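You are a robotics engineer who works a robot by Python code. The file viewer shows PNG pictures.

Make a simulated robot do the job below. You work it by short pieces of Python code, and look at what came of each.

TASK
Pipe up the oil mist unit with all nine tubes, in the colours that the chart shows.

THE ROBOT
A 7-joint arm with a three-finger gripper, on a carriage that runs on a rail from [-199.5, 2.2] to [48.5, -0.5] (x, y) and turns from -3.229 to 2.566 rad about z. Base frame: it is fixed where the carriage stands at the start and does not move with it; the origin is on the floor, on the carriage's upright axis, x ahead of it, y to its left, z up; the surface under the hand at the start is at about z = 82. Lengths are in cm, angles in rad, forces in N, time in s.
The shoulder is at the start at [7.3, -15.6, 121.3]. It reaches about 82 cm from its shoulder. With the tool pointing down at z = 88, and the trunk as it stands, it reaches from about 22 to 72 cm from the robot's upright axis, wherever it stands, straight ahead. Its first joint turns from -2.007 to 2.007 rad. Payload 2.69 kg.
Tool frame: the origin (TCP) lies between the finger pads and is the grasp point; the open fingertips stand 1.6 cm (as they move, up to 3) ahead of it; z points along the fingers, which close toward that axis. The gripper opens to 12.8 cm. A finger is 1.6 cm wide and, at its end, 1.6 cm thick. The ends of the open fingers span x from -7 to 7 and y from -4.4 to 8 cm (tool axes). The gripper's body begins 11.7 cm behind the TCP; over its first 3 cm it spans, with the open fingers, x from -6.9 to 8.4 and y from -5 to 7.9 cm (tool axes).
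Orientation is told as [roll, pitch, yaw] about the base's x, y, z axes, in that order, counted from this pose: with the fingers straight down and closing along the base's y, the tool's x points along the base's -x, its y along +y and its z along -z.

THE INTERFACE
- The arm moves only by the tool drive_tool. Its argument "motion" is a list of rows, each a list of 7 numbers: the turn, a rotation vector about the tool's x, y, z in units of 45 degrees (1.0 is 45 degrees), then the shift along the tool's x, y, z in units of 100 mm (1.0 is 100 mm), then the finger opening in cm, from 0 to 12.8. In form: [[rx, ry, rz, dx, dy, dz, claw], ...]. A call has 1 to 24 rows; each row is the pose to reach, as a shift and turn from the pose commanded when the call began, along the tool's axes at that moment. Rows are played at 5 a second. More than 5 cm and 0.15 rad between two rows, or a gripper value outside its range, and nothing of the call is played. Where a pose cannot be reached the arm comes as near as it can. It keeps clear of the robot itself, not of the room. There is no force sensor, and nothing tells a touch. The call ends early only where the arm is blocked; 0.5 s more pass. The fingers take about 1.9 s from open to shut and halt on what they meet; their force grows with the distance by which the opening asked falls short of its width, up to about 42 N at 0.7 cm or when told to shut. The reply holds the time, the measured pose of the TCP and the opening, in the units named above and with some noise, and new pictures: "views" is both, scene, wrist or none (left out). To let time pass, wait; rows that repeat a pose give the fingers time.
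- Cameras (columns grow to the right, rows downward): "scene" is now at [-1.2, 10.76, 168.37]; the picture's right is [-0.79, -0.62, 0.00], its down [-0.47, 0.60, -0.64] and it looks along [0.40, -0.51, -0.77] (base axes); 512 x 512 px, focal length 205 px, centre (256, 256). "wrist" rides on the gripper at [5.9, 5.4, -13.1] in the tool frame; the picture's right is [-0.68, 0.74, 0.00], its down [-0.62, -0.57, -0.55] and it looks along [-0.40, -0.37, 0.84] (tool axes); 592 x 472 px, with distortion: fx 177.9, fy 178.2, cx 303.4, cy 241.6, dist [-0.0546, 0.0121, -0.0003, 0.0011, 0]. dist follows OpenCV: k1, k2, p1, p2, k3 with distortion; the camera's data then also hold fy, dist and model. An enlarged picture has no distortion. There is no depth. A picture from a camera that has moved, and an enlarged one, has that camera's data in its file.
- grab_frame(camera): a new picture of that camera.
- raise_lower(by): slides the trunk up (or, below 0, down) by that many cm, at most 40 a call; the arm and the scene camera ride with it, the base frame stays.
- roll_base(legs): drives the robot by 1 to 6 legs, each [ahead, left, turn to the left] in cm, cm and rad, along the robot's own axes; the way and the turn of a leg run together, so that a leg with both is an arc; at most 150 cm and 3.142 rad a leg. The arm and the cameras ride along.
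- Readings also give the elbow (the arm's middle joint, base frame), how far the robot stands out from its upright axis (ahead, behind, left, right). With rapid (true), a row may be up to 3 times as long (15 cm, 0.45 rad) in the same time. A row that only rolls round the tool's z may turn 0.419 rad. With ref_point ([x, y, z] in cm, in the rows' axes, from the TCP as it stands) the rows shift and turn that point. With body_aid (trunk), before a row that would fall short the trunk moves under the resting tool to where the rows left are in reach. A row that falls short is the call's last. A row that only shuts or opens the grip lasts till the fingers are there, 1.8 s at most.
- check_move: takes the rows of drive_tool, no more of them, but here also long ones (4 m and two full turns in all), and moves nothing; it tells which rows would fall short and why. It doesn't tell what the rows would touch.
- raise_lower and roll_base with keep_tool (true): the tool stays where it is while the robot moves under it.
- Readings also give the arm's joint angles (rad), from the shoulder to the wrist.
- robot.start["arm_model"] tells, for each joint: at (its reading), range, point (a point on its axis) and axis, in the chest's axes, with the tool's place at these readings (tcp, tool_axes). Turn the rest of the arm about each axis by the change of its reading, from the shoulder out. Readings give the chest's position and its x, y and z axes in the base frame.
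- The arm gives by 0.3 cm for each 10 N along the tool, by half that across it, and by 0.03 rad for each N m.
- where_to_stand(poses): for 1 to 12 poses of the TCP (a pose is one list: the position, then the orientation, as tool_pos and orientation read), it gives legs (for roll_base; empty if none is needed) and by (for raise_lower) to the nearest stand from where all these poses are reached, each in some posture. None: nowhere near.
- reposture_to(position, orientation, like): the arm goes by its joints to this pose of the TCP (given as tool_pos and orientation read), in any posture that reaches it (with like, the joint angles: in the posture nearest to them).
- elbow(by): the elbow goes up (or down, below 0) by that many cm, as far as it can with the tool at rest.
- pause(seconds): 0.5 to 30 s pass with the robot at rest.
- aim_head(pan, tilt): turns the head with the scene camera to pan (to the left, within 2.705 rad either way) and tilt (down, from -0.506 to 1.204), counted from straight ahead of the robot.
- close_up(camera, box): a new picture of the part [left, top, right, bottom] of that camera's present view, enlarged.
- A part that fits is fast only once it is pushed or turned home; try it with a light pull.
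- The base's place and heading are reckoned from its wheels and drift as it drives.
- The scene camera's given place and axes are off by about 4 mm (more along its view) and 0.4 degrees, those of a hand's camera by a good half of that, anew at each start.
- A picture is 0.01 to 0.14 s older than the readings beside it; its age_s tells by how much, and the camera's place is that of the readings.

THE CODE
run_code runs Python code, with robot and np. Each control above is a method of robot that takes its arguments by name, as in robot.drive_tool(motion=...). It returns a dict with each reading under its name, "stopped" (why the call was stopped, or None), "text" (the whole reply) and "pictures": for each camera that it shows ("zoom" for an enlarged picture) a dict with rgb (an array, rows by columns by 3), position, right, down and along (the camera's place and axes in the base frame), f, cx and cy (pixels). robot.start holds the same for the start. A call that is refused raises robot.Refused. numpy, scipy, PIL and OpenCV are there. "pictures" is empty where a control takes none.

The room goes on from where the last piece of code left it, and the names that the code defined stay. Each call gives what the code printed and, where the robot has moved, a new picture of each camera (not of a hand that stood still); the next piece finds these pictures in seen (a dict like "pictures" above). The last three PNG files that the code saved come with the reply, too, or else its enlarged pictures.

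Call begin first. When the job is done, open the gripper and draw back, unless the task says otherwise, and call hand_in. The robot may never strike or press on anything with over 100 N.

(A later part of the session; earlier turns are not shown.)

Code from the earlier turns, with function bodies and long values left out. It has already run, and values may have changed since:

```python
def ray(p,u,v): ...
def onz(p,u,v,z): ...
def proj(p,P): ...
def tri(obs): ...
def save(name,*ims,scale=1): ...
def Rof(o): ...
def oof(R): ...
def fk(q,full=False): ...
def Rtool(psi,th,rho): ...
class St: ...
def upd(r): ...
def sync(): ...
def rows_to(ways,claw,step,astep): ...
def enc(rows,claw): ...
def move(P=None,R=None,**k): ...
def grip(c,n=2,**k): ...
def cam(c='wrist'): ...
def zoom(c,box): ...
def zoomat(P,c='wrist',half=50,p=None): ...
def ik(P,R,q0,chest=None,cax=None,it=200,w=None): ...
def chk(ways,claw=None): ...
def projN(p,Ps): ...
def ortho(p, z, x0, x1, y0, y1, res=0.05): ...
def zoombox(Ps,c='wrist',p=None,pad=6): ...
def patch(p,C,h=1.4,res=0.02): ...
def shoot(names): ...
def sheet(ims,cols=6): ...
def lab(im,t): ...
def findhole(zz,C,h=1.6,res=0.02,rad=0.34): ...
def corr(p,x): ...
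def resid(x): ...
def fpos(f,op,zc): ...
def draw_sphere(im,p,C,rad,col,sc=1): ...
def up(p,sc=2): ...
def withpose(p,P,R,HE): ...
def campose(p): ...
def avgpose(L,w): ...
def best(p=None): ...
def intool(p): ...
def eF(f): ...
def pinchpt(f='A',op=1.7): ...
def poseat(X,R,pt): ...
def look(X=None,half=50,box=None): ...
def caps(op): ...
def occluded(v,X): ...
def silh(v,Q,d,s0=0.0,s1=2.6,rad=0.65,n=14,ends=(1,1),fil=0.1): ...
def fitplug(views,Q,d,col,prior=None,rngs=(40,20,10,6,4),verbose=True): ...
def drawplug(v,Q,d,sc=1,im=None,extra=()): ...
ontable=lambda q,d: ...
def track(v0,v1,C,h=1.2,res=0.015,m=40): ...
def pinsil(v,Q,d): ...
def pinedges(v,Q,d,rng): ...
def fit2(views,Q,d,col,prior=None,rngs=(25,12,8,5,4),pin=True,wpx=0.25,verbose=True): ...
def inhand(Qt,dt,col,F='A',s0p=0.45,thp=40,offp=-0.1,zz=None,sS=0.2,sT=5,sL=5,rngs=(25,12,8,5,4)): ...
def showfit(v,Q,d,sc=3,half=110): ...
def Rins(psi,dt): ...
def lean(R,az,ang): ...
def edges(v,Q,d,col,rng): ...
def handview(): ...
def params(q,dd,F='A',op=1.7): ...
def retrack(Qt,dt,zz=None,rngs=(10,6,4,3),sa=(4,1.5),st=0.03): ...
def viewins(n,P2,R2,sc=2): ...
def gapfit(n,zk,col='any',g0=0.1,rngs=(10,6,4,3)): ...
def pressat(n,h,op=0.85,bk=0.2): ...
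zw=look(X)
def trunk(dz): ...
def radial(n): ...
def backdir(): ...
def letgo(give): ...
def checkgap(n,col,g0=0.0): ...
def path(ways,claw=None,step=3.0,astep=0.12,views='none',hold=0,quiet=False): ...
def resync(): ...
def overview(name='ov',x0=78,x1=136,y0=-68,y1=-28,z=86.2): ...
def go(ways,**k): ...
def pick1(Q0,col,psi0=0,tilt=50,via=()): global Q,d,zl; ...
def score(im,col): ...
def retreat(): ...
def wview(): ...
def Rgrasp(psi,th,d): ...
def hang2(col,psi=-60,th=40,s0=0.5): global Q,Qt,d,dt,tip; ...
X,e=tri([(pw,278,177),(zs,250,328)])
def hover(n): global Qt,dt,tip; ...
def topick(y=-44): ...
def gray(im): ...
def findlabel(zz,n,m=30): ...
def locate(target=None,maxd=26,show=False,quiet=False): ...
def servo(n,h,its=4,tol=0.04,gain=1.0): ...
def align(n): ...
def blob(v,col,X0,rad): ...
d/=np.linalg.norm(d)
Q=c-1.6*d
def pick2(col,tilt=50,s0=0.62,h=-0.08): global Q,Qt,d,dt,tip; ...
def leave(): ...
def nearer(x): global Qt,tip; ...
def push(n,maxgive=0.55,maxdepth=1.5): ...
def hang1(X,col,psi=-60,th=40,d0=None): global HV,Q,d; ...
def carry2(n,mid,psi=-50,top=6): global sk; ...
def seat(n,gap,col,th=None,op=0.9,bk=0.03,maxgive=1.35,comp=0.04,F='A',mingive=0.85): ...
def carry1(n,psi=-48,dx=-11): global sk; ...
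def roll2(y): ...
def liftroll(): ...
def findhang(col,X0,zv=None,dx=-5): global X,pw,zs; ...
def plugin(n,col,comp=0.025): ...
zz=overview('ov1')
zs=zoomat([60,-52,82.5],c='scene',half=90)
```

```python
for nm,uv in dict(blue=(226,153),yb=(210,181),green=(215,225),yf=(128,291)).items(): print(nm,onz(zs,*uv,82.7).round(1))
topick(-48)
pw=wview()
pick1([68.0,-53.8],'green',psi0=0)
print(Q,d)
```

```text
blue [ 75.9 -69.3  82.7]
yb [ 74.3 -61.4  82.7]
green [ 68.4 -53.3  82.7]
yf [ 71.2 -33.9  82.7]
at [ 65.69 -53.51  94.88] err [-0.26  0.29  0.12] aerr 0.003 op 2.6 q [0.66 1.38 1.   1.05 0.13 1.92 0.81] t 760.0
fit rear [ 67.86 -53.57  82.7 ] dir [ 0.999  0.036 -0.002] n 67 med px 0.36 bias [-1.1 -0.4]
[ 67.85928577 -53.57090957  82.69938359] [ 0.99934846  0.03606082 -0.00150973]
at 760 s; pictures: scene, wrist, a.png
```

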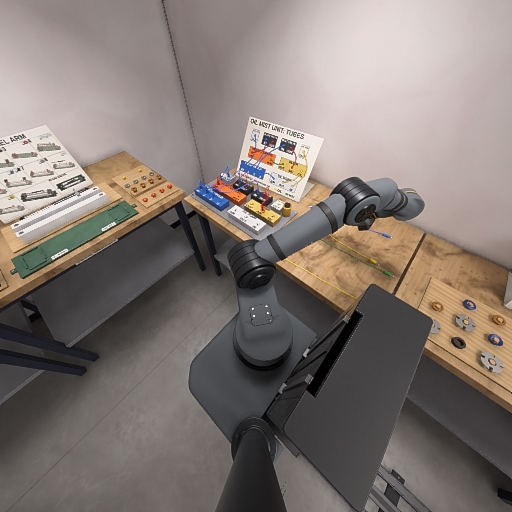

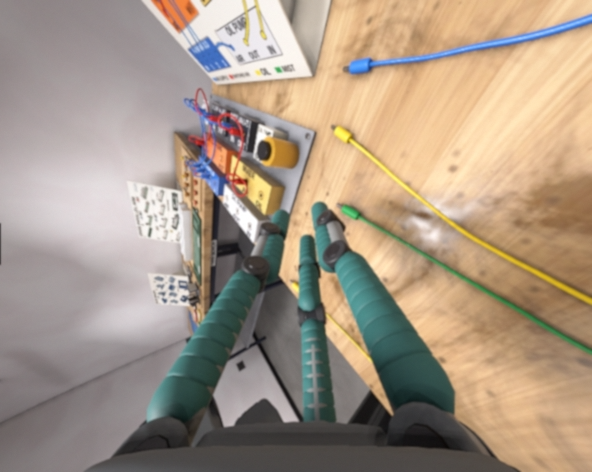

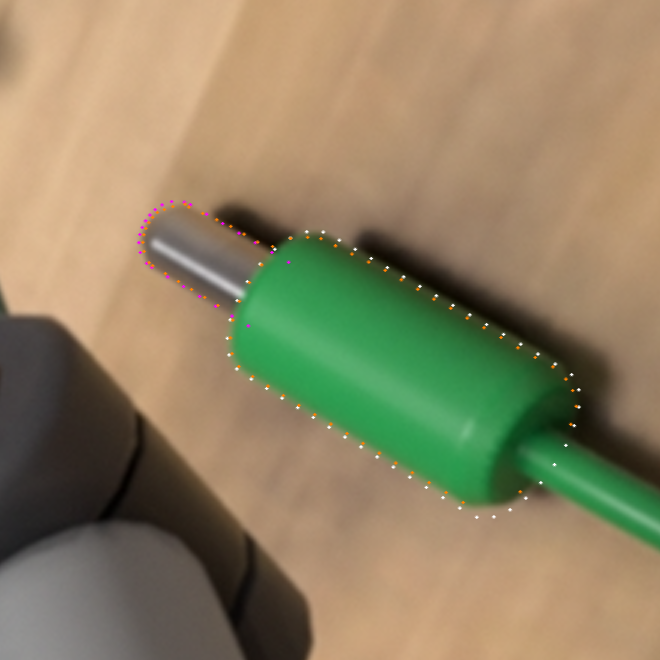

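```python
pick2('green');nearer(0.1)
```

```text
fit rear [ 67.97 -53.79  82.7 ] dir [ 0.999  0.037 -0.002] n 32 med px 0.28 bias [-0.2 -0.2]
shift [ 0.11 -0.22] oz -0.00
at [ 66.87 -53.58  85.13] err [-0.37  0.24  0.15] aerr 0.007 op 1.95 q [0.65 1.35 1.22 1.03 0.22 1.73 0.76] t 766.2
at [ 67.1  -53.66  85.05] err [-0.14  0.16  0.07] aerr 0.006 op 1.71 q [0.66 1.35 1.22 1.03 0.22 1.73 0.76] t 767.8
fit rear [-1.19  0.7   2.41] dir [ 0.553 -0.333  0.763] n 41 med px 0.64 bias [-1.   0.5]
theta 40.2 lat -0.7 s0 0.39 off -0.39 side 0.01 tip [ 1.03 -0.63  5.46]
fit rear [-1.18  0.68  2.35] dir [ 0.557 -0.322  0.766] n 43 med px 0.30 bias [-0.6  0.1]
theta 40.0 lat -0.0 s0 0.42 off -0.35 side -0.00 tip [ 1.04 -0.61  5.41]
at 769 s; pictures: scene, wrist, b.png
```

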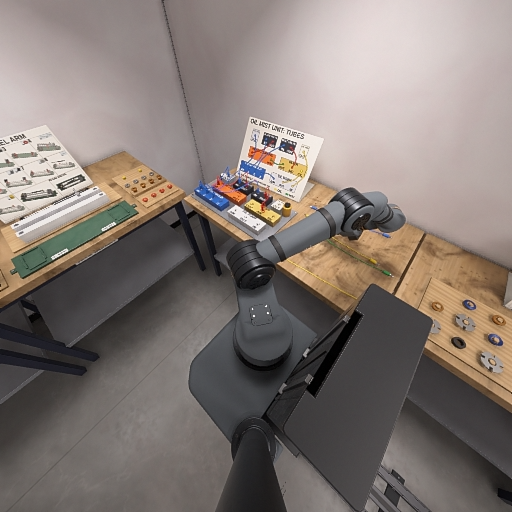

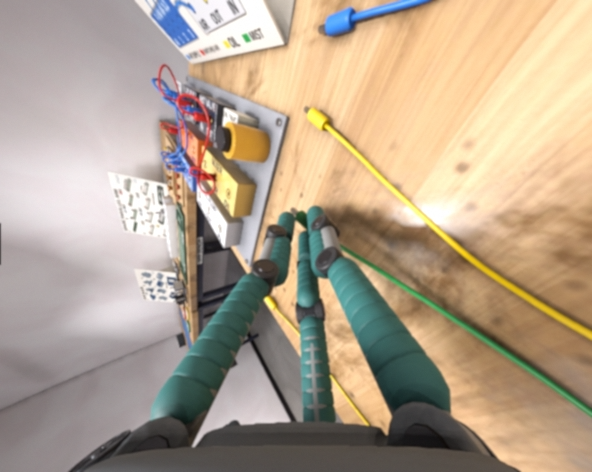

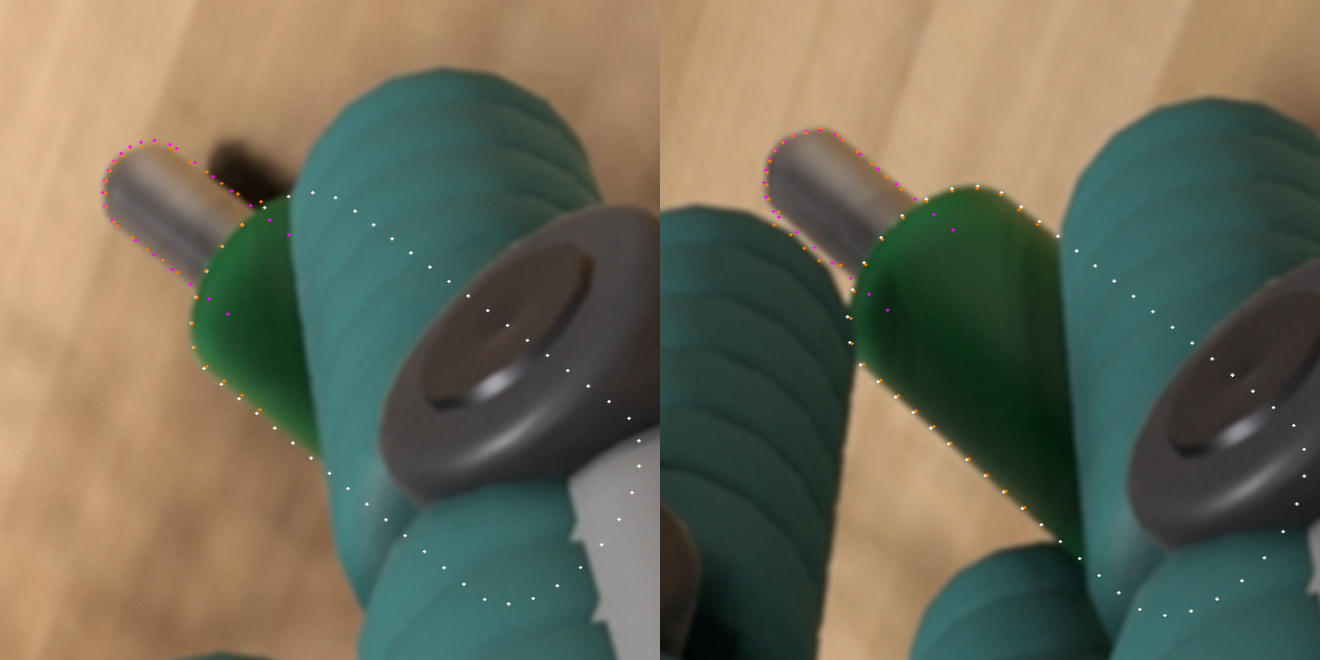

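```python
liftroll()
zs=zoomat([85,-35,100],c='scene',half=110);save('a',zs['rgb'])
```

```text
at [ 58.18 -51.5  122.14] err [-0.06  0.32  0.14] aerr 0.008 op 1.71 q [0.51 1.82 0.38 1.17 0.35 1.91 1.5 ] t 773.6
at [ 99.92 -24.71 118.78] err [-0.08  0.29 -0.22] aerr 0.004 op 1.71 q [-0.36  1.21 -0.07  1.66 -0.07  1.02 -0.08] t 784.0
at 784 s; pictures: scene, wrist, a.png
```

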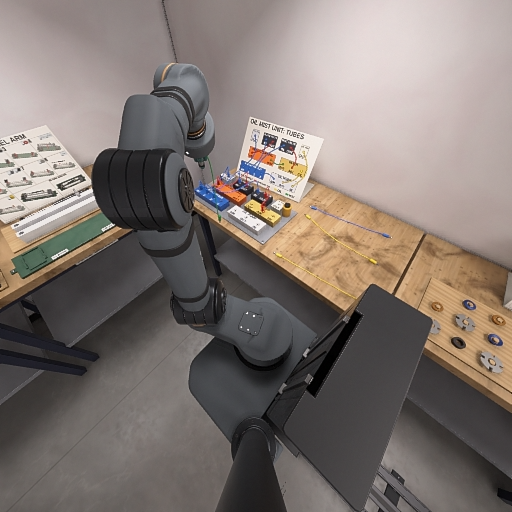

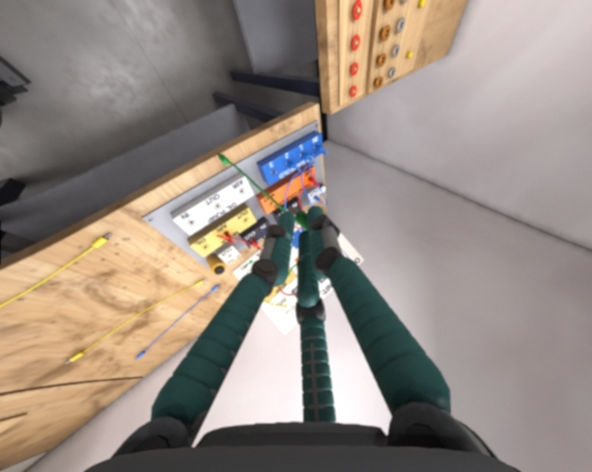

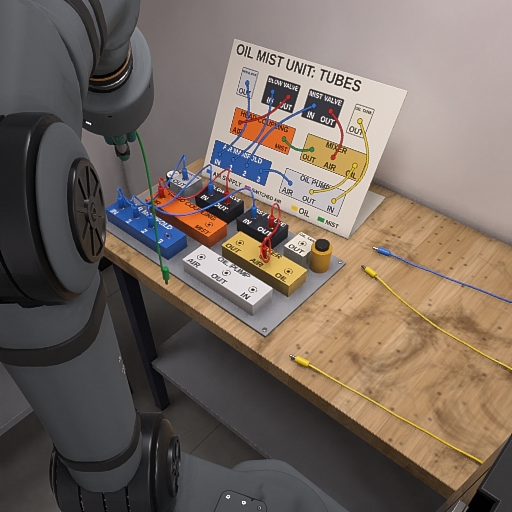

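```python
zs=zoomat([108,-48,89],c='scene',half=43);save('a',up(zs['rgb'],2))
zw=look([108,-48,89],half=50);save('b',zw['rgb'])
print(zz['position'],zs['position'],zw['position'])
```

```text
Traceback (most recent call last):
  File "code114", line 1, in <module>
    zs=zoomat([108,-48,89],c='scene',half=43);save('a',up(zs['rgb'],2))
                                                       ~~^^^^^^^^^^^^^
  File "code18", line 9, in up
    def up(p,sc=2): return cv2.resize(p['rgb'],None,fx=sc,fy=sc,interpolation=cv2.INTER_CUBIC)
                                      ~^^^^^^^
IndexError: only integers, slices (`:`), ellipsis (`...`), numpy.newaxis (`None`) and integer or boolean arrays are valid indices
at 787 s; pictures: 4002_zoom.png
```

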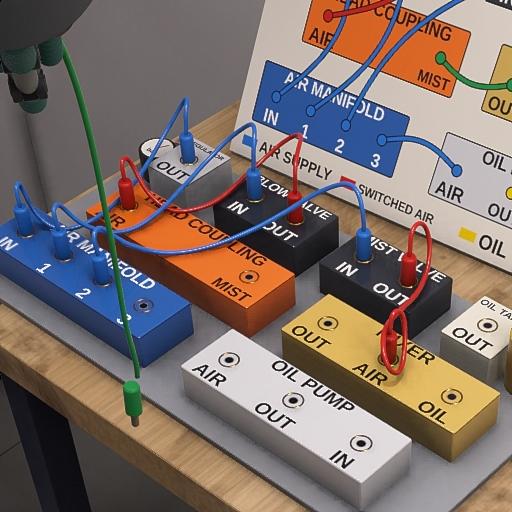

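```python
cur=np.array([(112,238),(150,248),(180,250),(210,245),(240,232),(270,214),(300,196),(330,186),(350,188)],float)
def curve3d(pts_ortho,zz,zs,cur,z=86.2):
    out=[]
    cc=np.concatenate([np.linspace(cur[i],cur[i+1],20) for i in range(len(cur)-1)])
    for u,v in pts_ortho:
        W=np.array([136-u/20,-68+v/20,z]);o=zz['position'];b=None
        for zt in np.arange(84,100,0.05):
            X=o+(W-o)*(zt-o[2])/(W[2]-o[2]);e=np.linalg.norm(cc-proj(zs,X),axis=1).min()
            if b is None or e<b[0]: b=(e,X)
        print((u,v),b[1].round(1),round(b[0],1))
curve3d([(365,495),(410,445),(445,390),(470,325),(500,258),(535,200),(580,167)],zz,zs,cur)
```

```text
(365, 495) [116.8 -43.3  88.1] 0.9
(410, 445) [115.1 -45.7  87.1] 0.2
(445, 390) [113.4 -48.4  87.2] 0.1
(470, 325) [111.8 -51.3  88. ] 0.3
(500, 258) [109.9 -54.   89.7] 0.2
(535, 200) [108.  -56.1  90.8] 0.5
(580, 167) [106.  -57.4  91.1] 0.2
at 787 s; pictures: none, as the robot has not moved
```

```python
carry1('headMIST',psi=-48,dx=-9)
```

```text
at [106.81 -46.01  93.33] err [-0.05  0.09  0.01] aerr 0.004 op 1.71 q [0.   0.89 0.69 1.65 0.34 0.12 0.07] t 797.5
theta 40.0 lat 0.4 s0 0.49 off -0.29 side 0.04 tip [ 1.08 -0.55  5.32]
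locate ['headMIST', 'LheadMIST', 'mixOUT', 'LmixOUT', 'man3', 'Lman3', 'pumpAIR', 'LpumpAIR', 'Lman2'] dP vs cmd [-0.1   0.14 -0.12] rot [-0.0058  0.0002 -0.006 ] res [0.3 0.6 0.5 0.4 0.4 0.5 1.4 0.7 0.6]
[-0.08  0.12  2.19]
at 798 s; pictures: scene, wrist, loc.png, a.png
```

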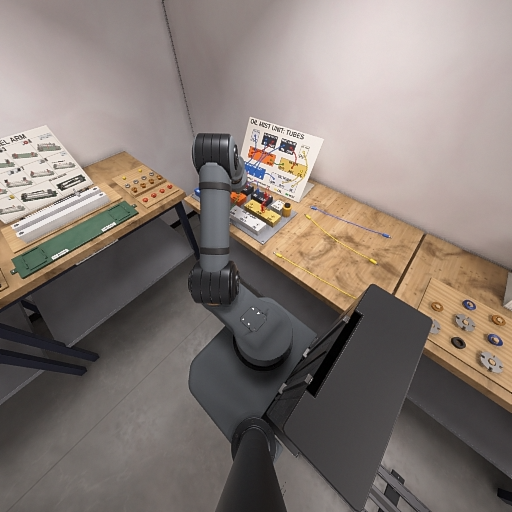

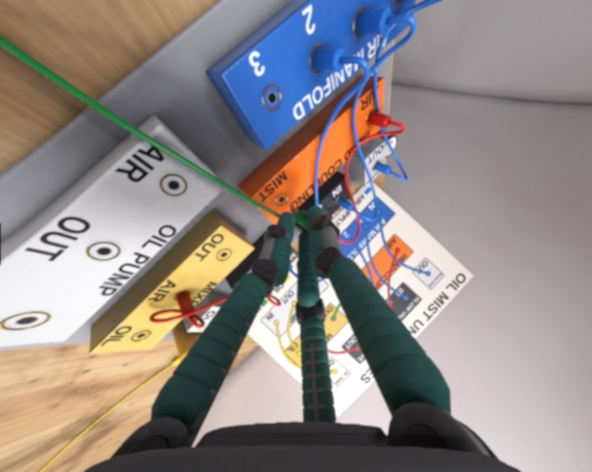

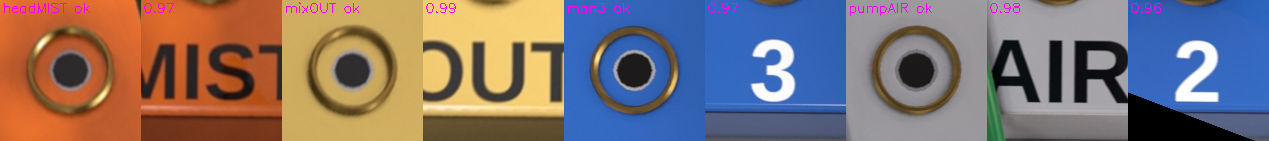

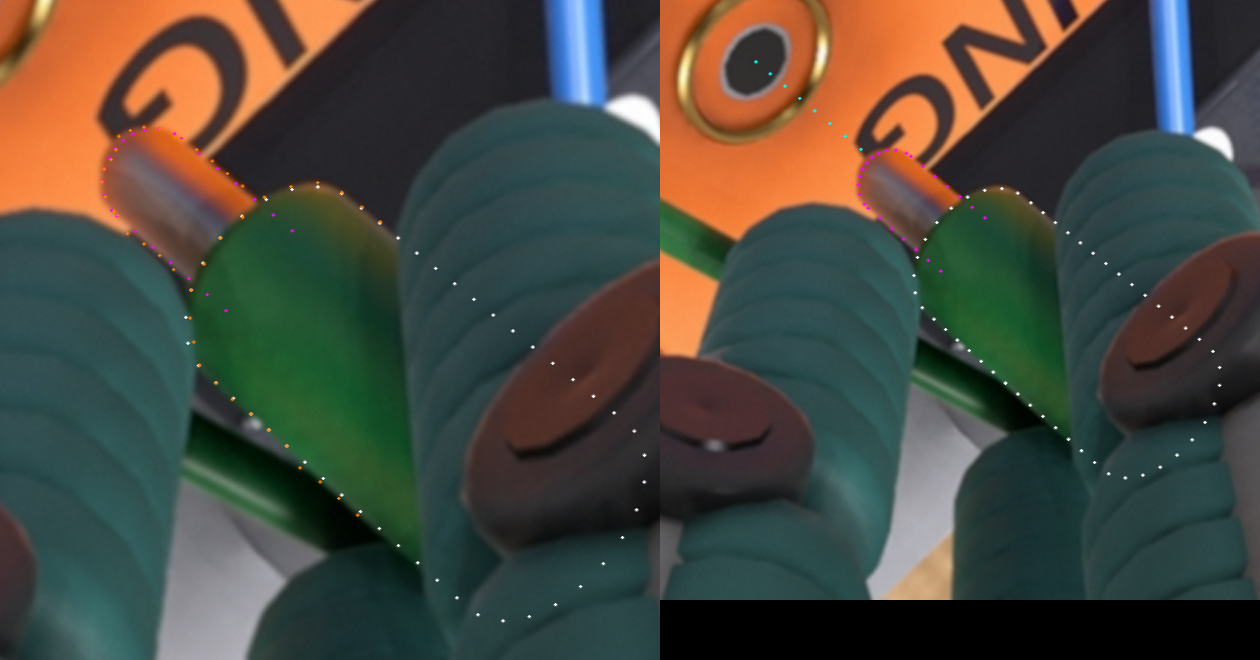

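```python
plugin('headMIST','green')
```

```text
servo 1.1 err [ 0.02  0.02 -0.04] axis [ 0.4 -0. ] 9 True its 2
  servo 0.6 err [ 0.02  0.03 -0.05] axis [ 0.4 -0. ] 9 True its 2
  tip [0.03 0.01 0.26] want 0.29 give -0.03 1.71 10
  tip [0.03 0.04 0.05] want 0.04 give -0.08 1.71 10
  tip [-0.02 -0.01 -0.23] want -0.21 give -0.09 1.71 9
  tip [-0.02 -0.01 -0.35] want -0.46 give 0.08 1.71 9
  tip [-0.02 -0.   -0.46] want -0.76 give 0.19 1.71 9
  tip [-0.02 -0.01 -0.8 ] want -1.06 give 0.16 1.71 9
  tip [-0.02 -0.01 -0.87] want -1.36 give 0.41 1.71 9
  tip [-0.02 -0.01 -0.93] want -1.66 give 0.69 1.71 9
  press start err [-0.04 -0.05 -0.  ] 9
  pinch bk 0.03 side 0.13 h 3.90 give -0.04 0.86 9
  pinch bk 0.04 side 0.07 h 3.71 give 0.11 0.86 9
  pinch bk 0.02 side 0.07 h 3.67 give 0.24 0.86 9
  pinch bk -0.00 side -0.02 h 3.67 give 0.48 0.86 10
  pinch bk 0.03 side 0.02 h 3.64 give 0.64 0.92 10
  pinch bk 0.03 side -0.03 h 3.60 give 0.78 0.92 10
  pinch bk -0.06 side 0.02 h 3.52 give 0.90 0.92 9
  pinch bk -0.03 side -0.03 h 3.45 give 1.06 0.92 9
  pinch bk 0.09 side 0.01 h 3.11 give 0.82 0.92 10
  pinch bk 0.07 side 0.02 h 3.05 give 0.96 0.92 9
  pinch bk 0.08 side 0.06 h 3.03 give 1.13 0.92 9
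headMIST gap -0.02 tilt [ 0.1 -0.3]
at 826 s; pictures: scene, wrist, push.png, seat.png, gap.png
```

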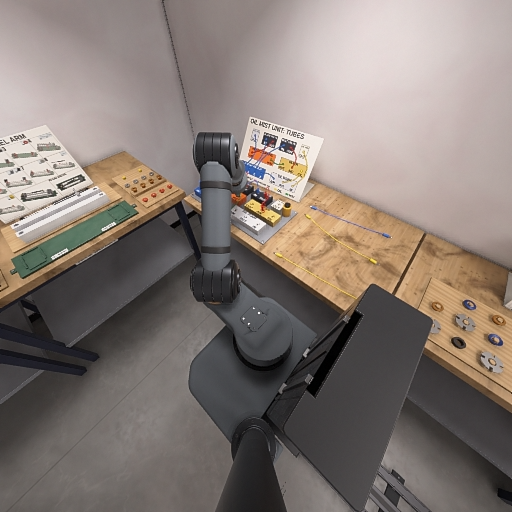

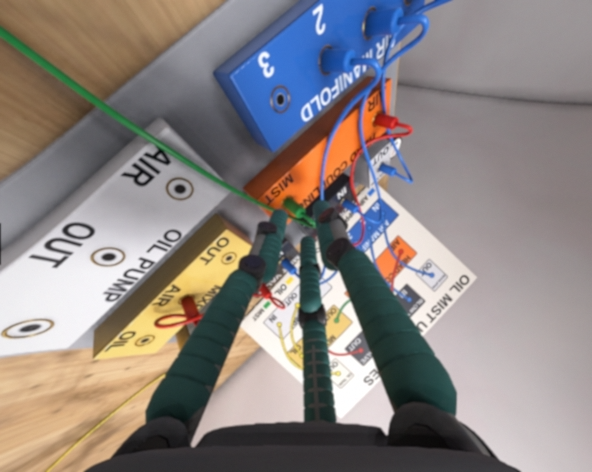

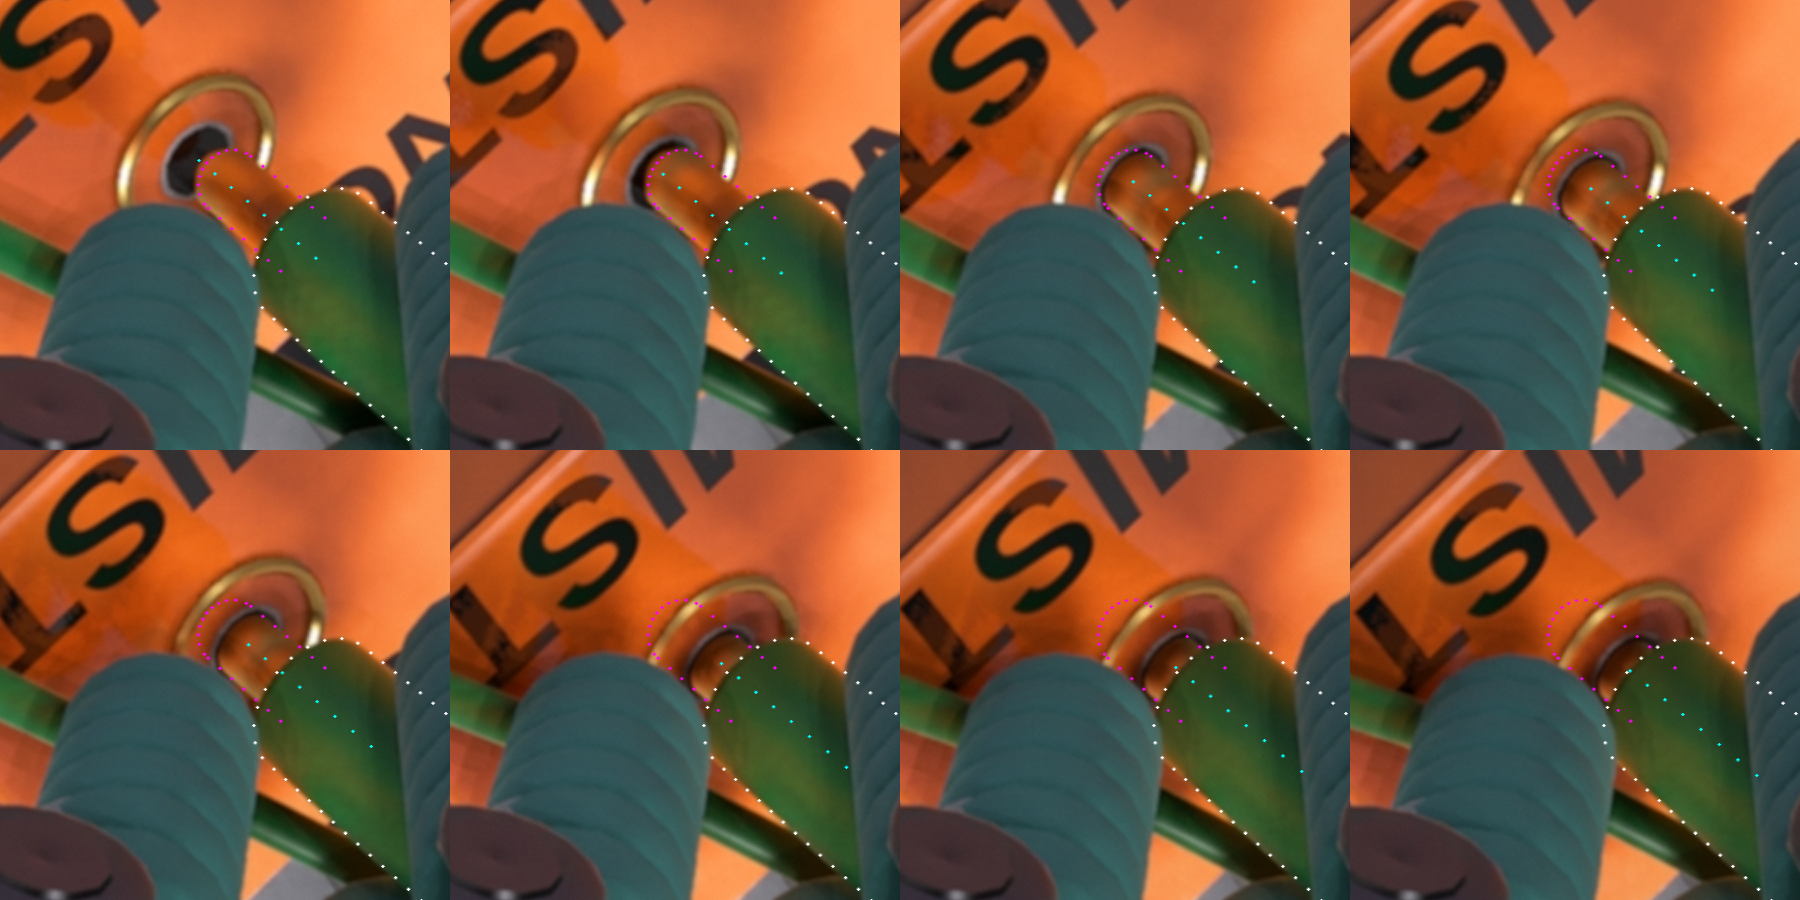

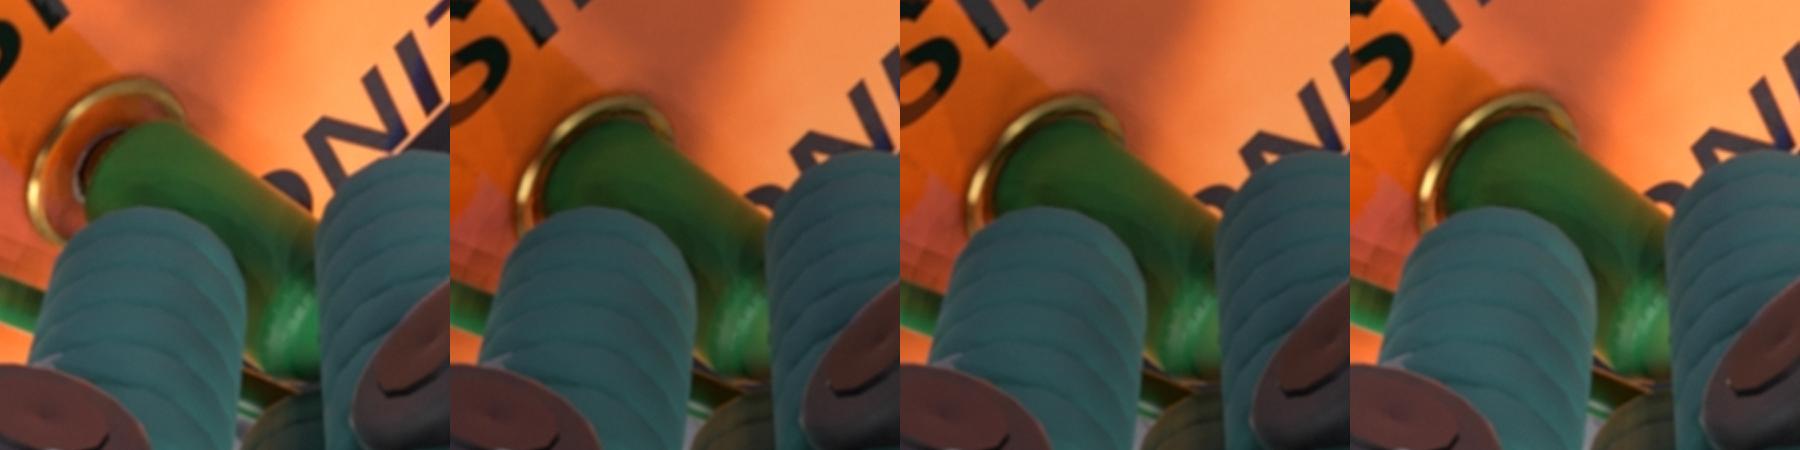

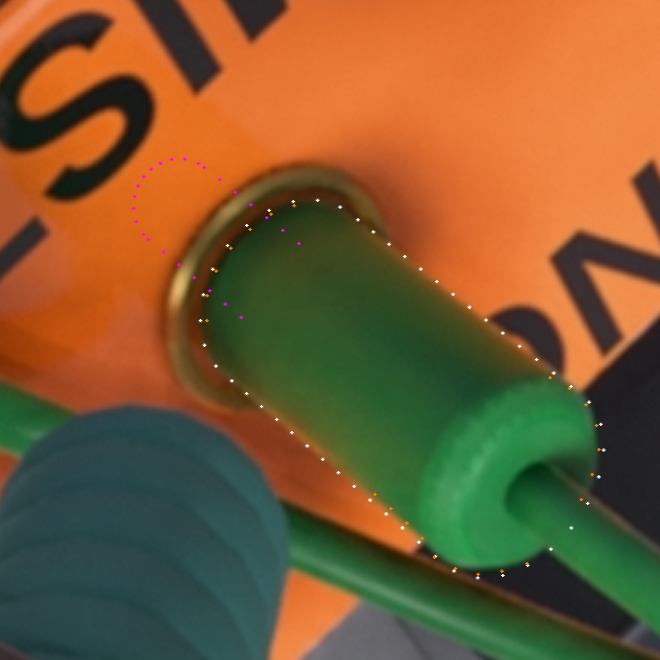

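```python
retreat()
findhang('green',[101,-28.4,75],dx=-5)
```

```text
at [ 96.   -18.67  92.24] err [0.   0.33 0.24] aerr 0.006 op 3.62 q [-1.77  2.21  0.7   1.73 -1.51  0.46  2.25] t 830.4
[102.34 -28.14  75.43] [0.12, 0.12]
at 830 s; pictures: scene, wrist, b.png
```

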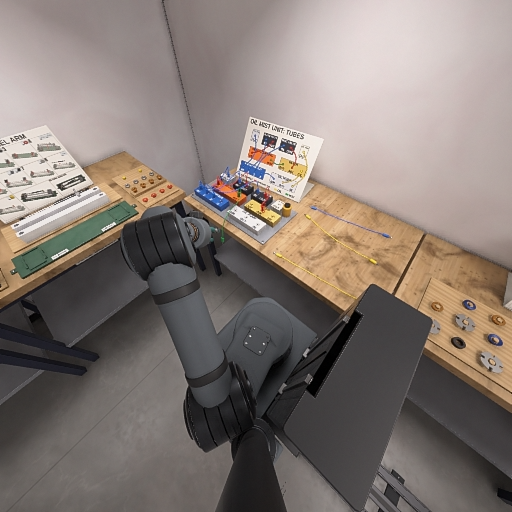

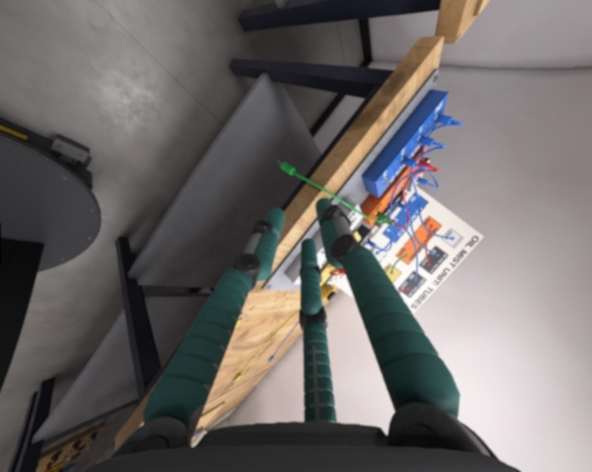

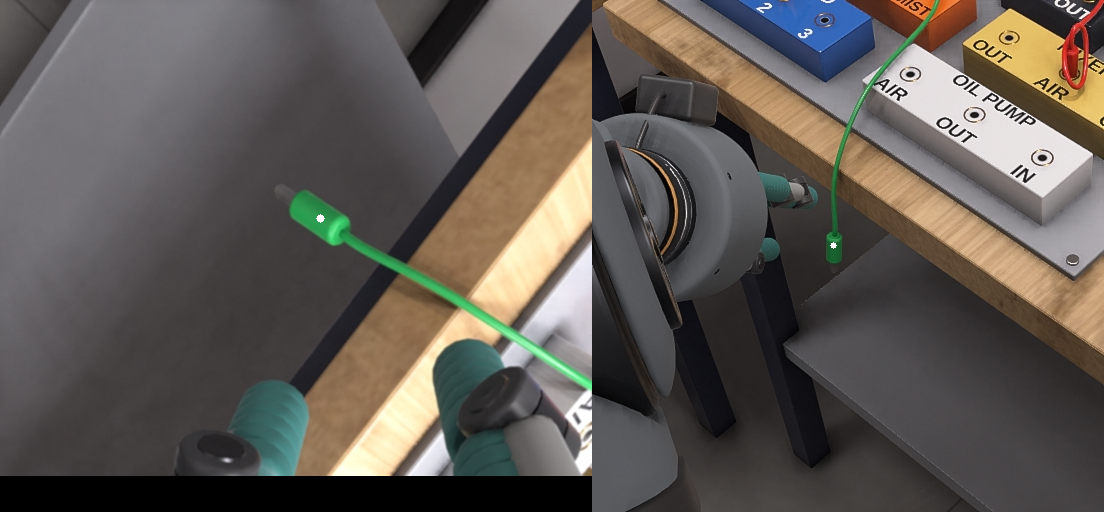

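```python
hang1(X,'green',psi=-72,d0=[0,0.15,-1]);print(Q,d)
```

```text
fit rear [102.29 -28.28  76.58] dir [ 0.     0.165 -0.986] n 66 med px 0.25 bias [-0.5  0.3]
fit rear [102.41 -28.82  75.91] dir [-0.002  0.171 -0.985] n 111 med px 0.22 bias [0.2 0.6]
[102.41344496 -28.82416682  75.91035138] [-0.00212215  0.17070254 -0.98532032]
at 833 s; pictures: scene, wrist, c.png
```

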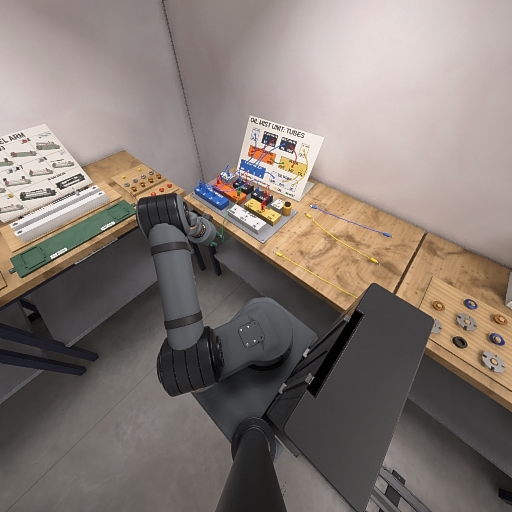

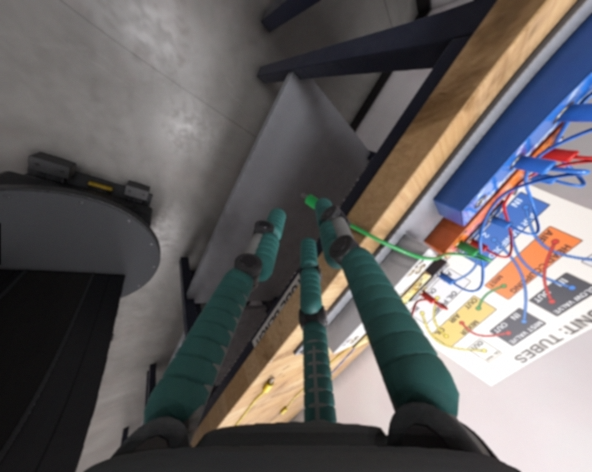

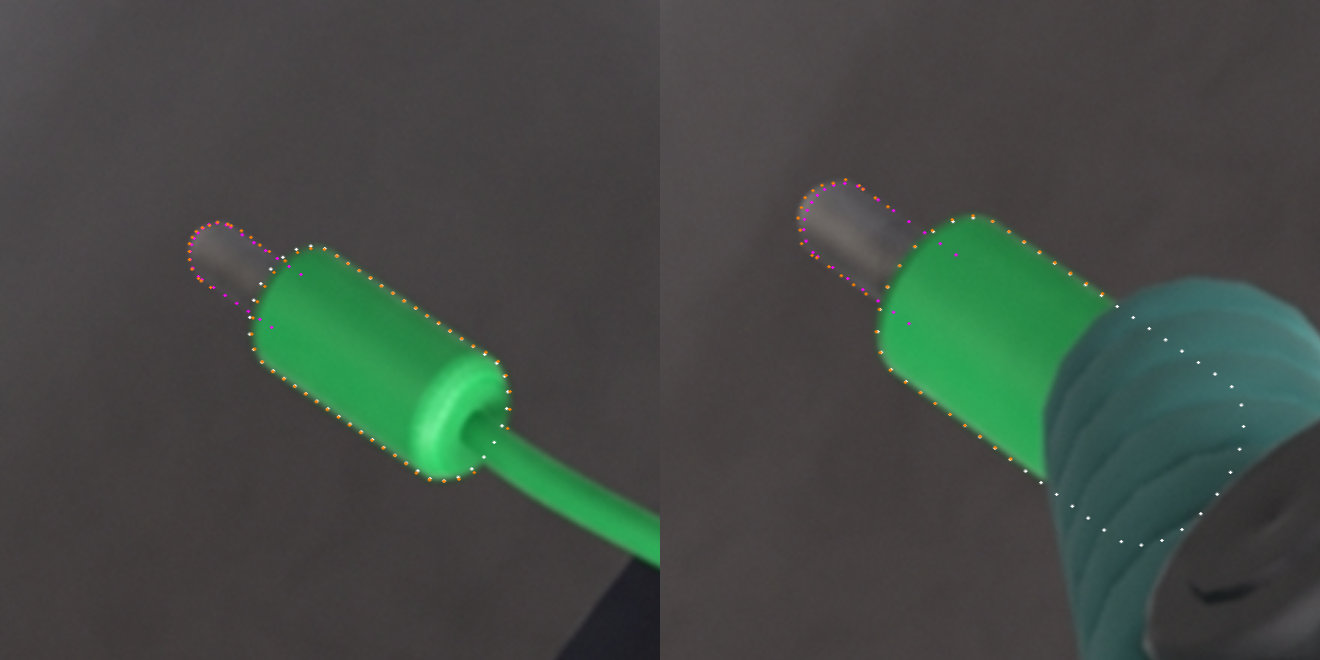

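```python
hang2('green',psi=-72,s0=0.55)
```

```text
fit rear [102.4  -28.9   75.98] dir [-0.014  0.179 -0.984] n 52 med px 0.27 bias [-1.2  0.3]
theta 40.9 lat -0.6 s0 0.73 off -0.16 side 0.00
corr [-0.2   0.12 -0.03]
at [101.66 -26.91  77.26] err [-0.13  0.17  0.06] aerr 0.003 op 1.69 q [-1.03  1.69  1.07  1.48 -1.23  0.32  2.13] t 838.3
fit rear [-1.01  0.58  2.17] dir [ 0.587 -0.336  0.736] n 28 med px 0.34 bias [-0.7  0.1]
theta 42.6 lat 0.2 s0 0.44 off -0.07 side 0.00 tip [ 1.34 -0.76  5.12]
fit rear [-1.01  0.58  2.14] dir [ 0.591 -0.332  0.735] n 28 med px 0.39 bias [-0.4  0.1]
theta 42.7 lat 0.4 s0 0.46 off -0.04 side -0.00 tip [ 1.35 -0.75  5.08]
at 838 s; pictures: scene, wrist, a.png
```

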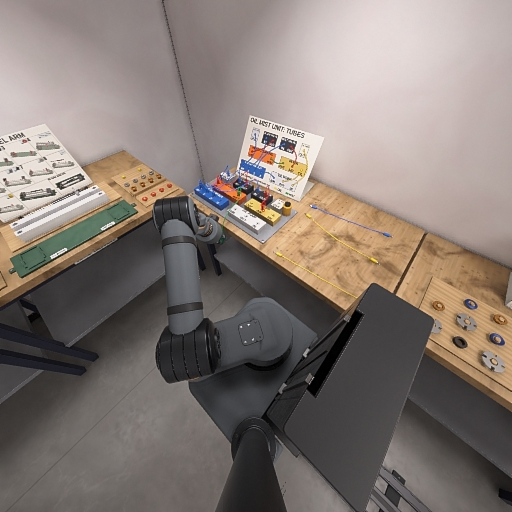

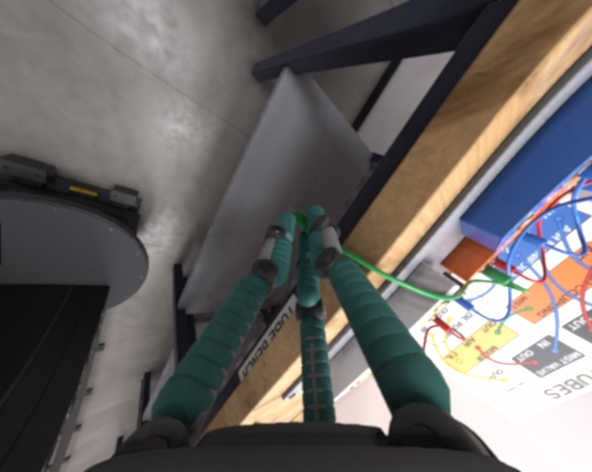

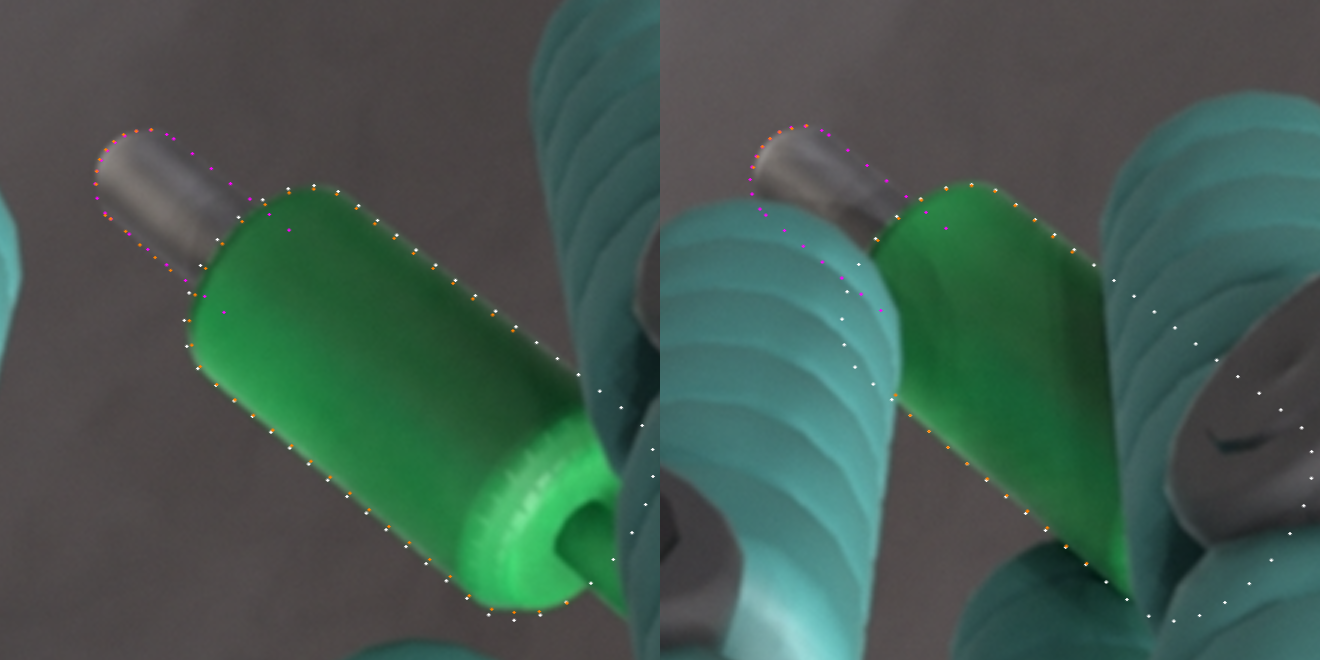

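```python
carry2('mixOUT',[[101,-36,100],[100,-46,102],[101,-53,100],[100.5,-51,95]],psi=-55,top=5)
zs=zoomat([102,-46,89],c='scene',half=43);save('b',up(zs,2))
```

```text
at [ 98.14 -45.69  93.24] err [-0.06  0.26  0.06] aerr 0.002 op 1.69 q [ 0.27  0.67  0.46  2.14  0.09 -0.25  0.56] t 849.4
theta 42.3 lat 0.5 s0 0.46 off -0.04 side -0.00 tip [ 1.34 -0.73  5.1 ]
locate ['mixOUT', 'LmixOUT', 'LmixAIR', 'LheadMIST', 'pumpAIR', 'LpumpAIR', 'pumpOUT', 'LpumpOUT', 'mixOIL', 'LmixOIL'] dP vs cmd [-0.12  0.24 -0.12] rot [-0.0044 -0.005  -0.0002] res [0.3 0.6 0.5 0.8 0.9 0.2 0.9 0.2 0.5 0.7]
[-0.07  0.2   2.2 ]
at 849 s; pictures: scene, wrist, loc.png, a.png, b.png
```

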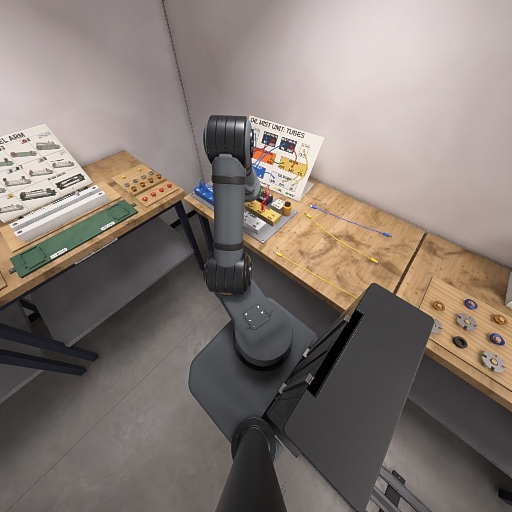

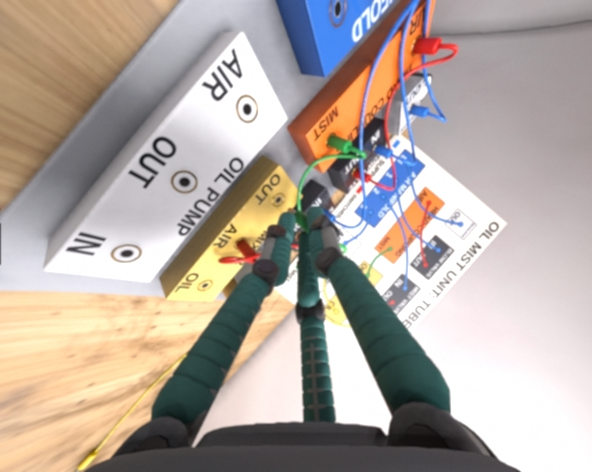

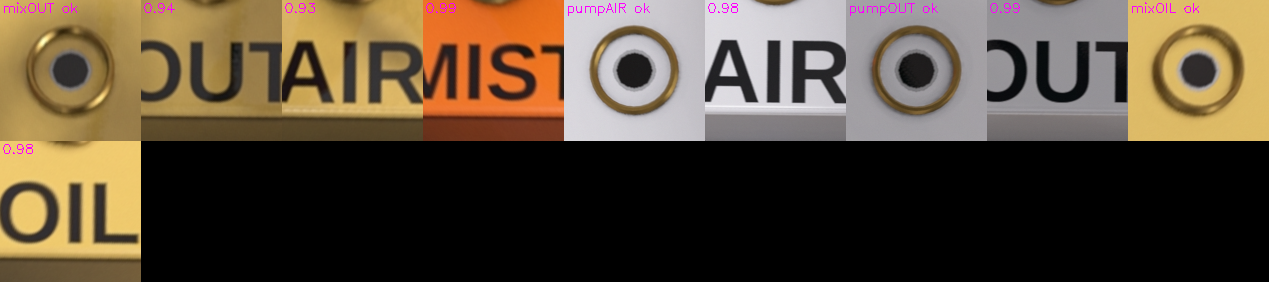

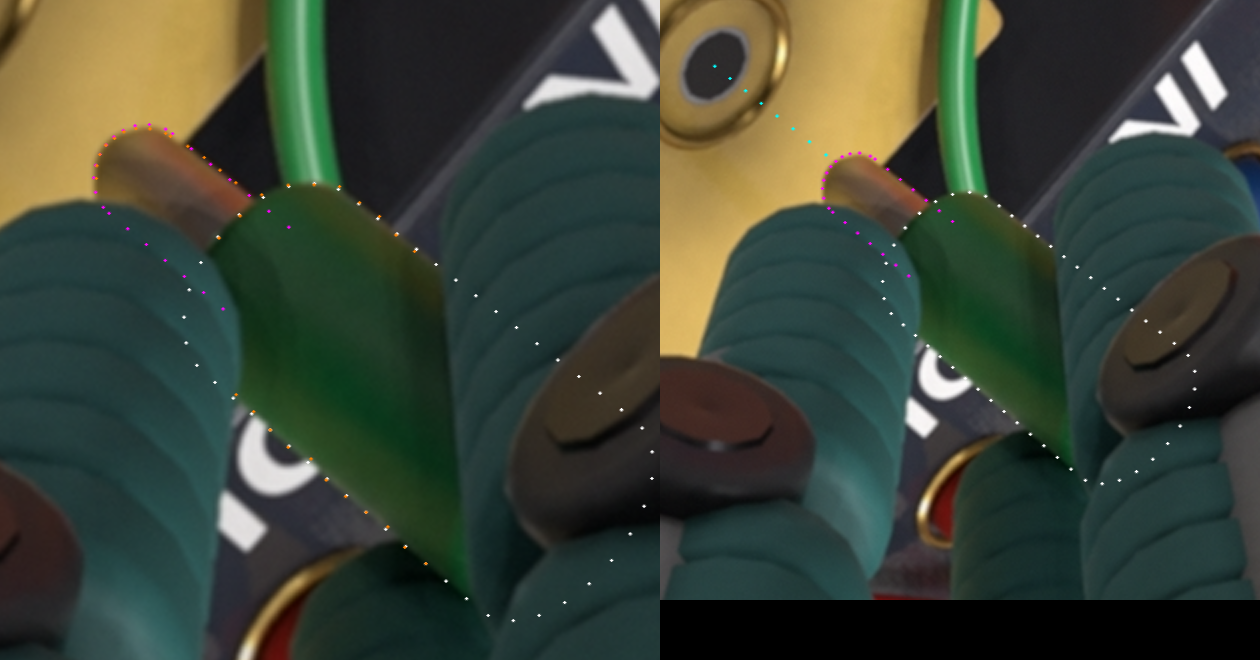

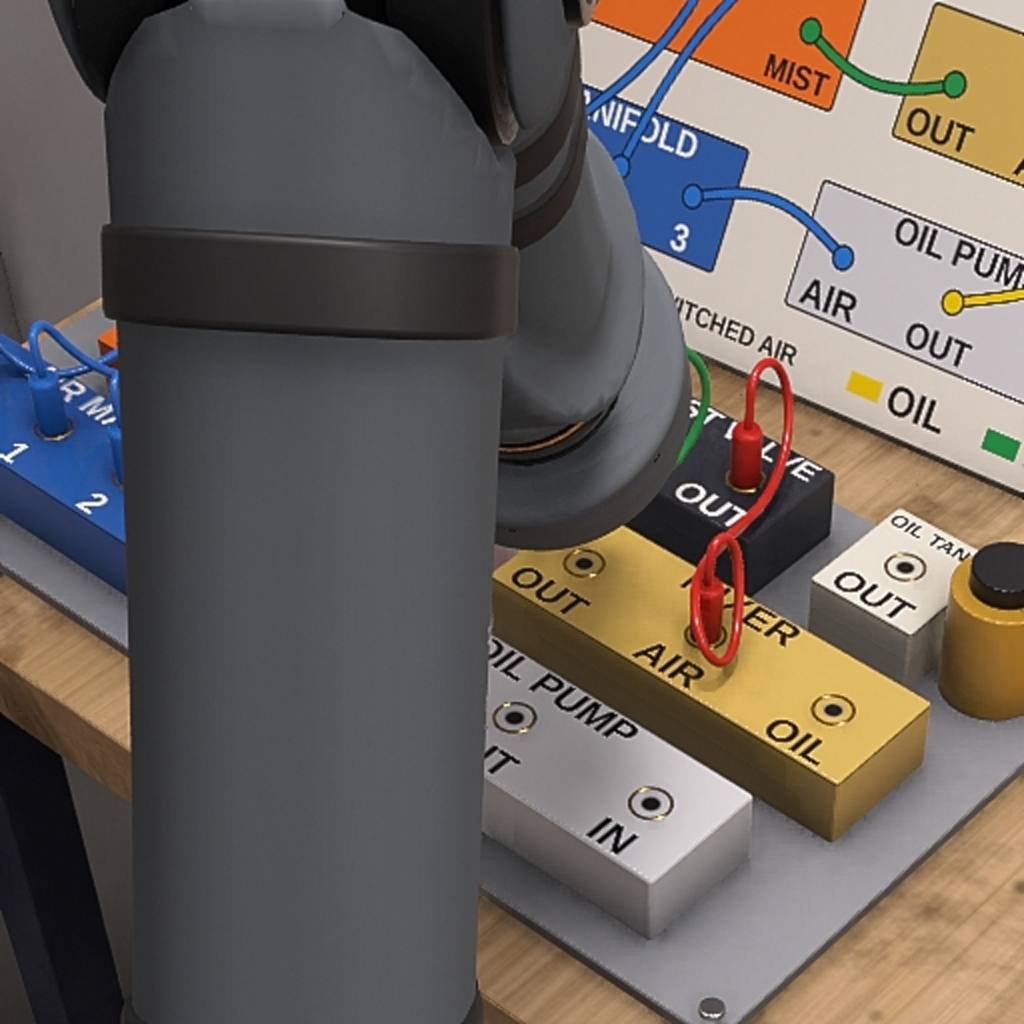

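```python
plugin('mixOUT','green')
```

```text
servo 1.1 err [-0.02 -0.01 -0.04] axis [ 0.6 -0.5] 9 True its 2
  servo 0.6 err [-0.02  0.   -0.07] axis [ 0.6 -0.5] 10 True its 1
  tip [0.09 0.06 0.35] want 0.28 give 0.19 1.69 9
  tip [-0.02  0.01  0.06] want 0.03 give 0.17 1.69 9
  tip [ 0.05 -0.05 -0.11] want -0.22 give 0.11 1.69 9
  tip [ 0.05 -0.01 -0.35] want -0.47 give 0.19 1.69 9
  tip [ 0.04 -0.01 -0.46] want -0.72 give 0.47 1.69 9
  tip [ 0.05 -0.01 -0.77] want -1.02 give 0.44 1.69 9
  tip [ 0.05 -0.01 -0.88] want -1.32 give 0.52 1.69 9
  tip [ 0.06 -0.03 -0.96] want -1.62 give 0.81 1.69 9
  press start err [-0.05 -0.04  0.05] 10
  pinch bk 0.12 side 0.06 h 3.95 give 0.00 0.84 10
  pinch bk 0.16 side 0.05 h 3.82 give 0.10 0.84 10
  pinch bk 0.22 side 0.03 h 3.65 give 0.21 0.88 10
  pinch bk 0.20 side -0.02 h 3.61 give 0.43 0.88 10
  pinch bk 0.13 side 0.01 h 3.58 give 0.60 0.88 10
  pinch bk 0.19 side 0.03 h 3.27 give 0.42 0.94 10
  pinch bk 0.17 side 0.01 h 3.15 give 0.46 0.94 10
  pinch bk 0.16 side -0.00 h 3.14 give 0.62 0.89 10
  pinch bk 0.15 side -0.01 h 3.10 give 0.77 0.89 9
  pinch bk 0.20 side 0.00 h 3.12 give 1.06 0.93 10
mixOUT gap -0.05 tilt [-0.4  0.1]
at 874 s; pictures: scene, wrist, push.png, seat.png, gap.png
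```

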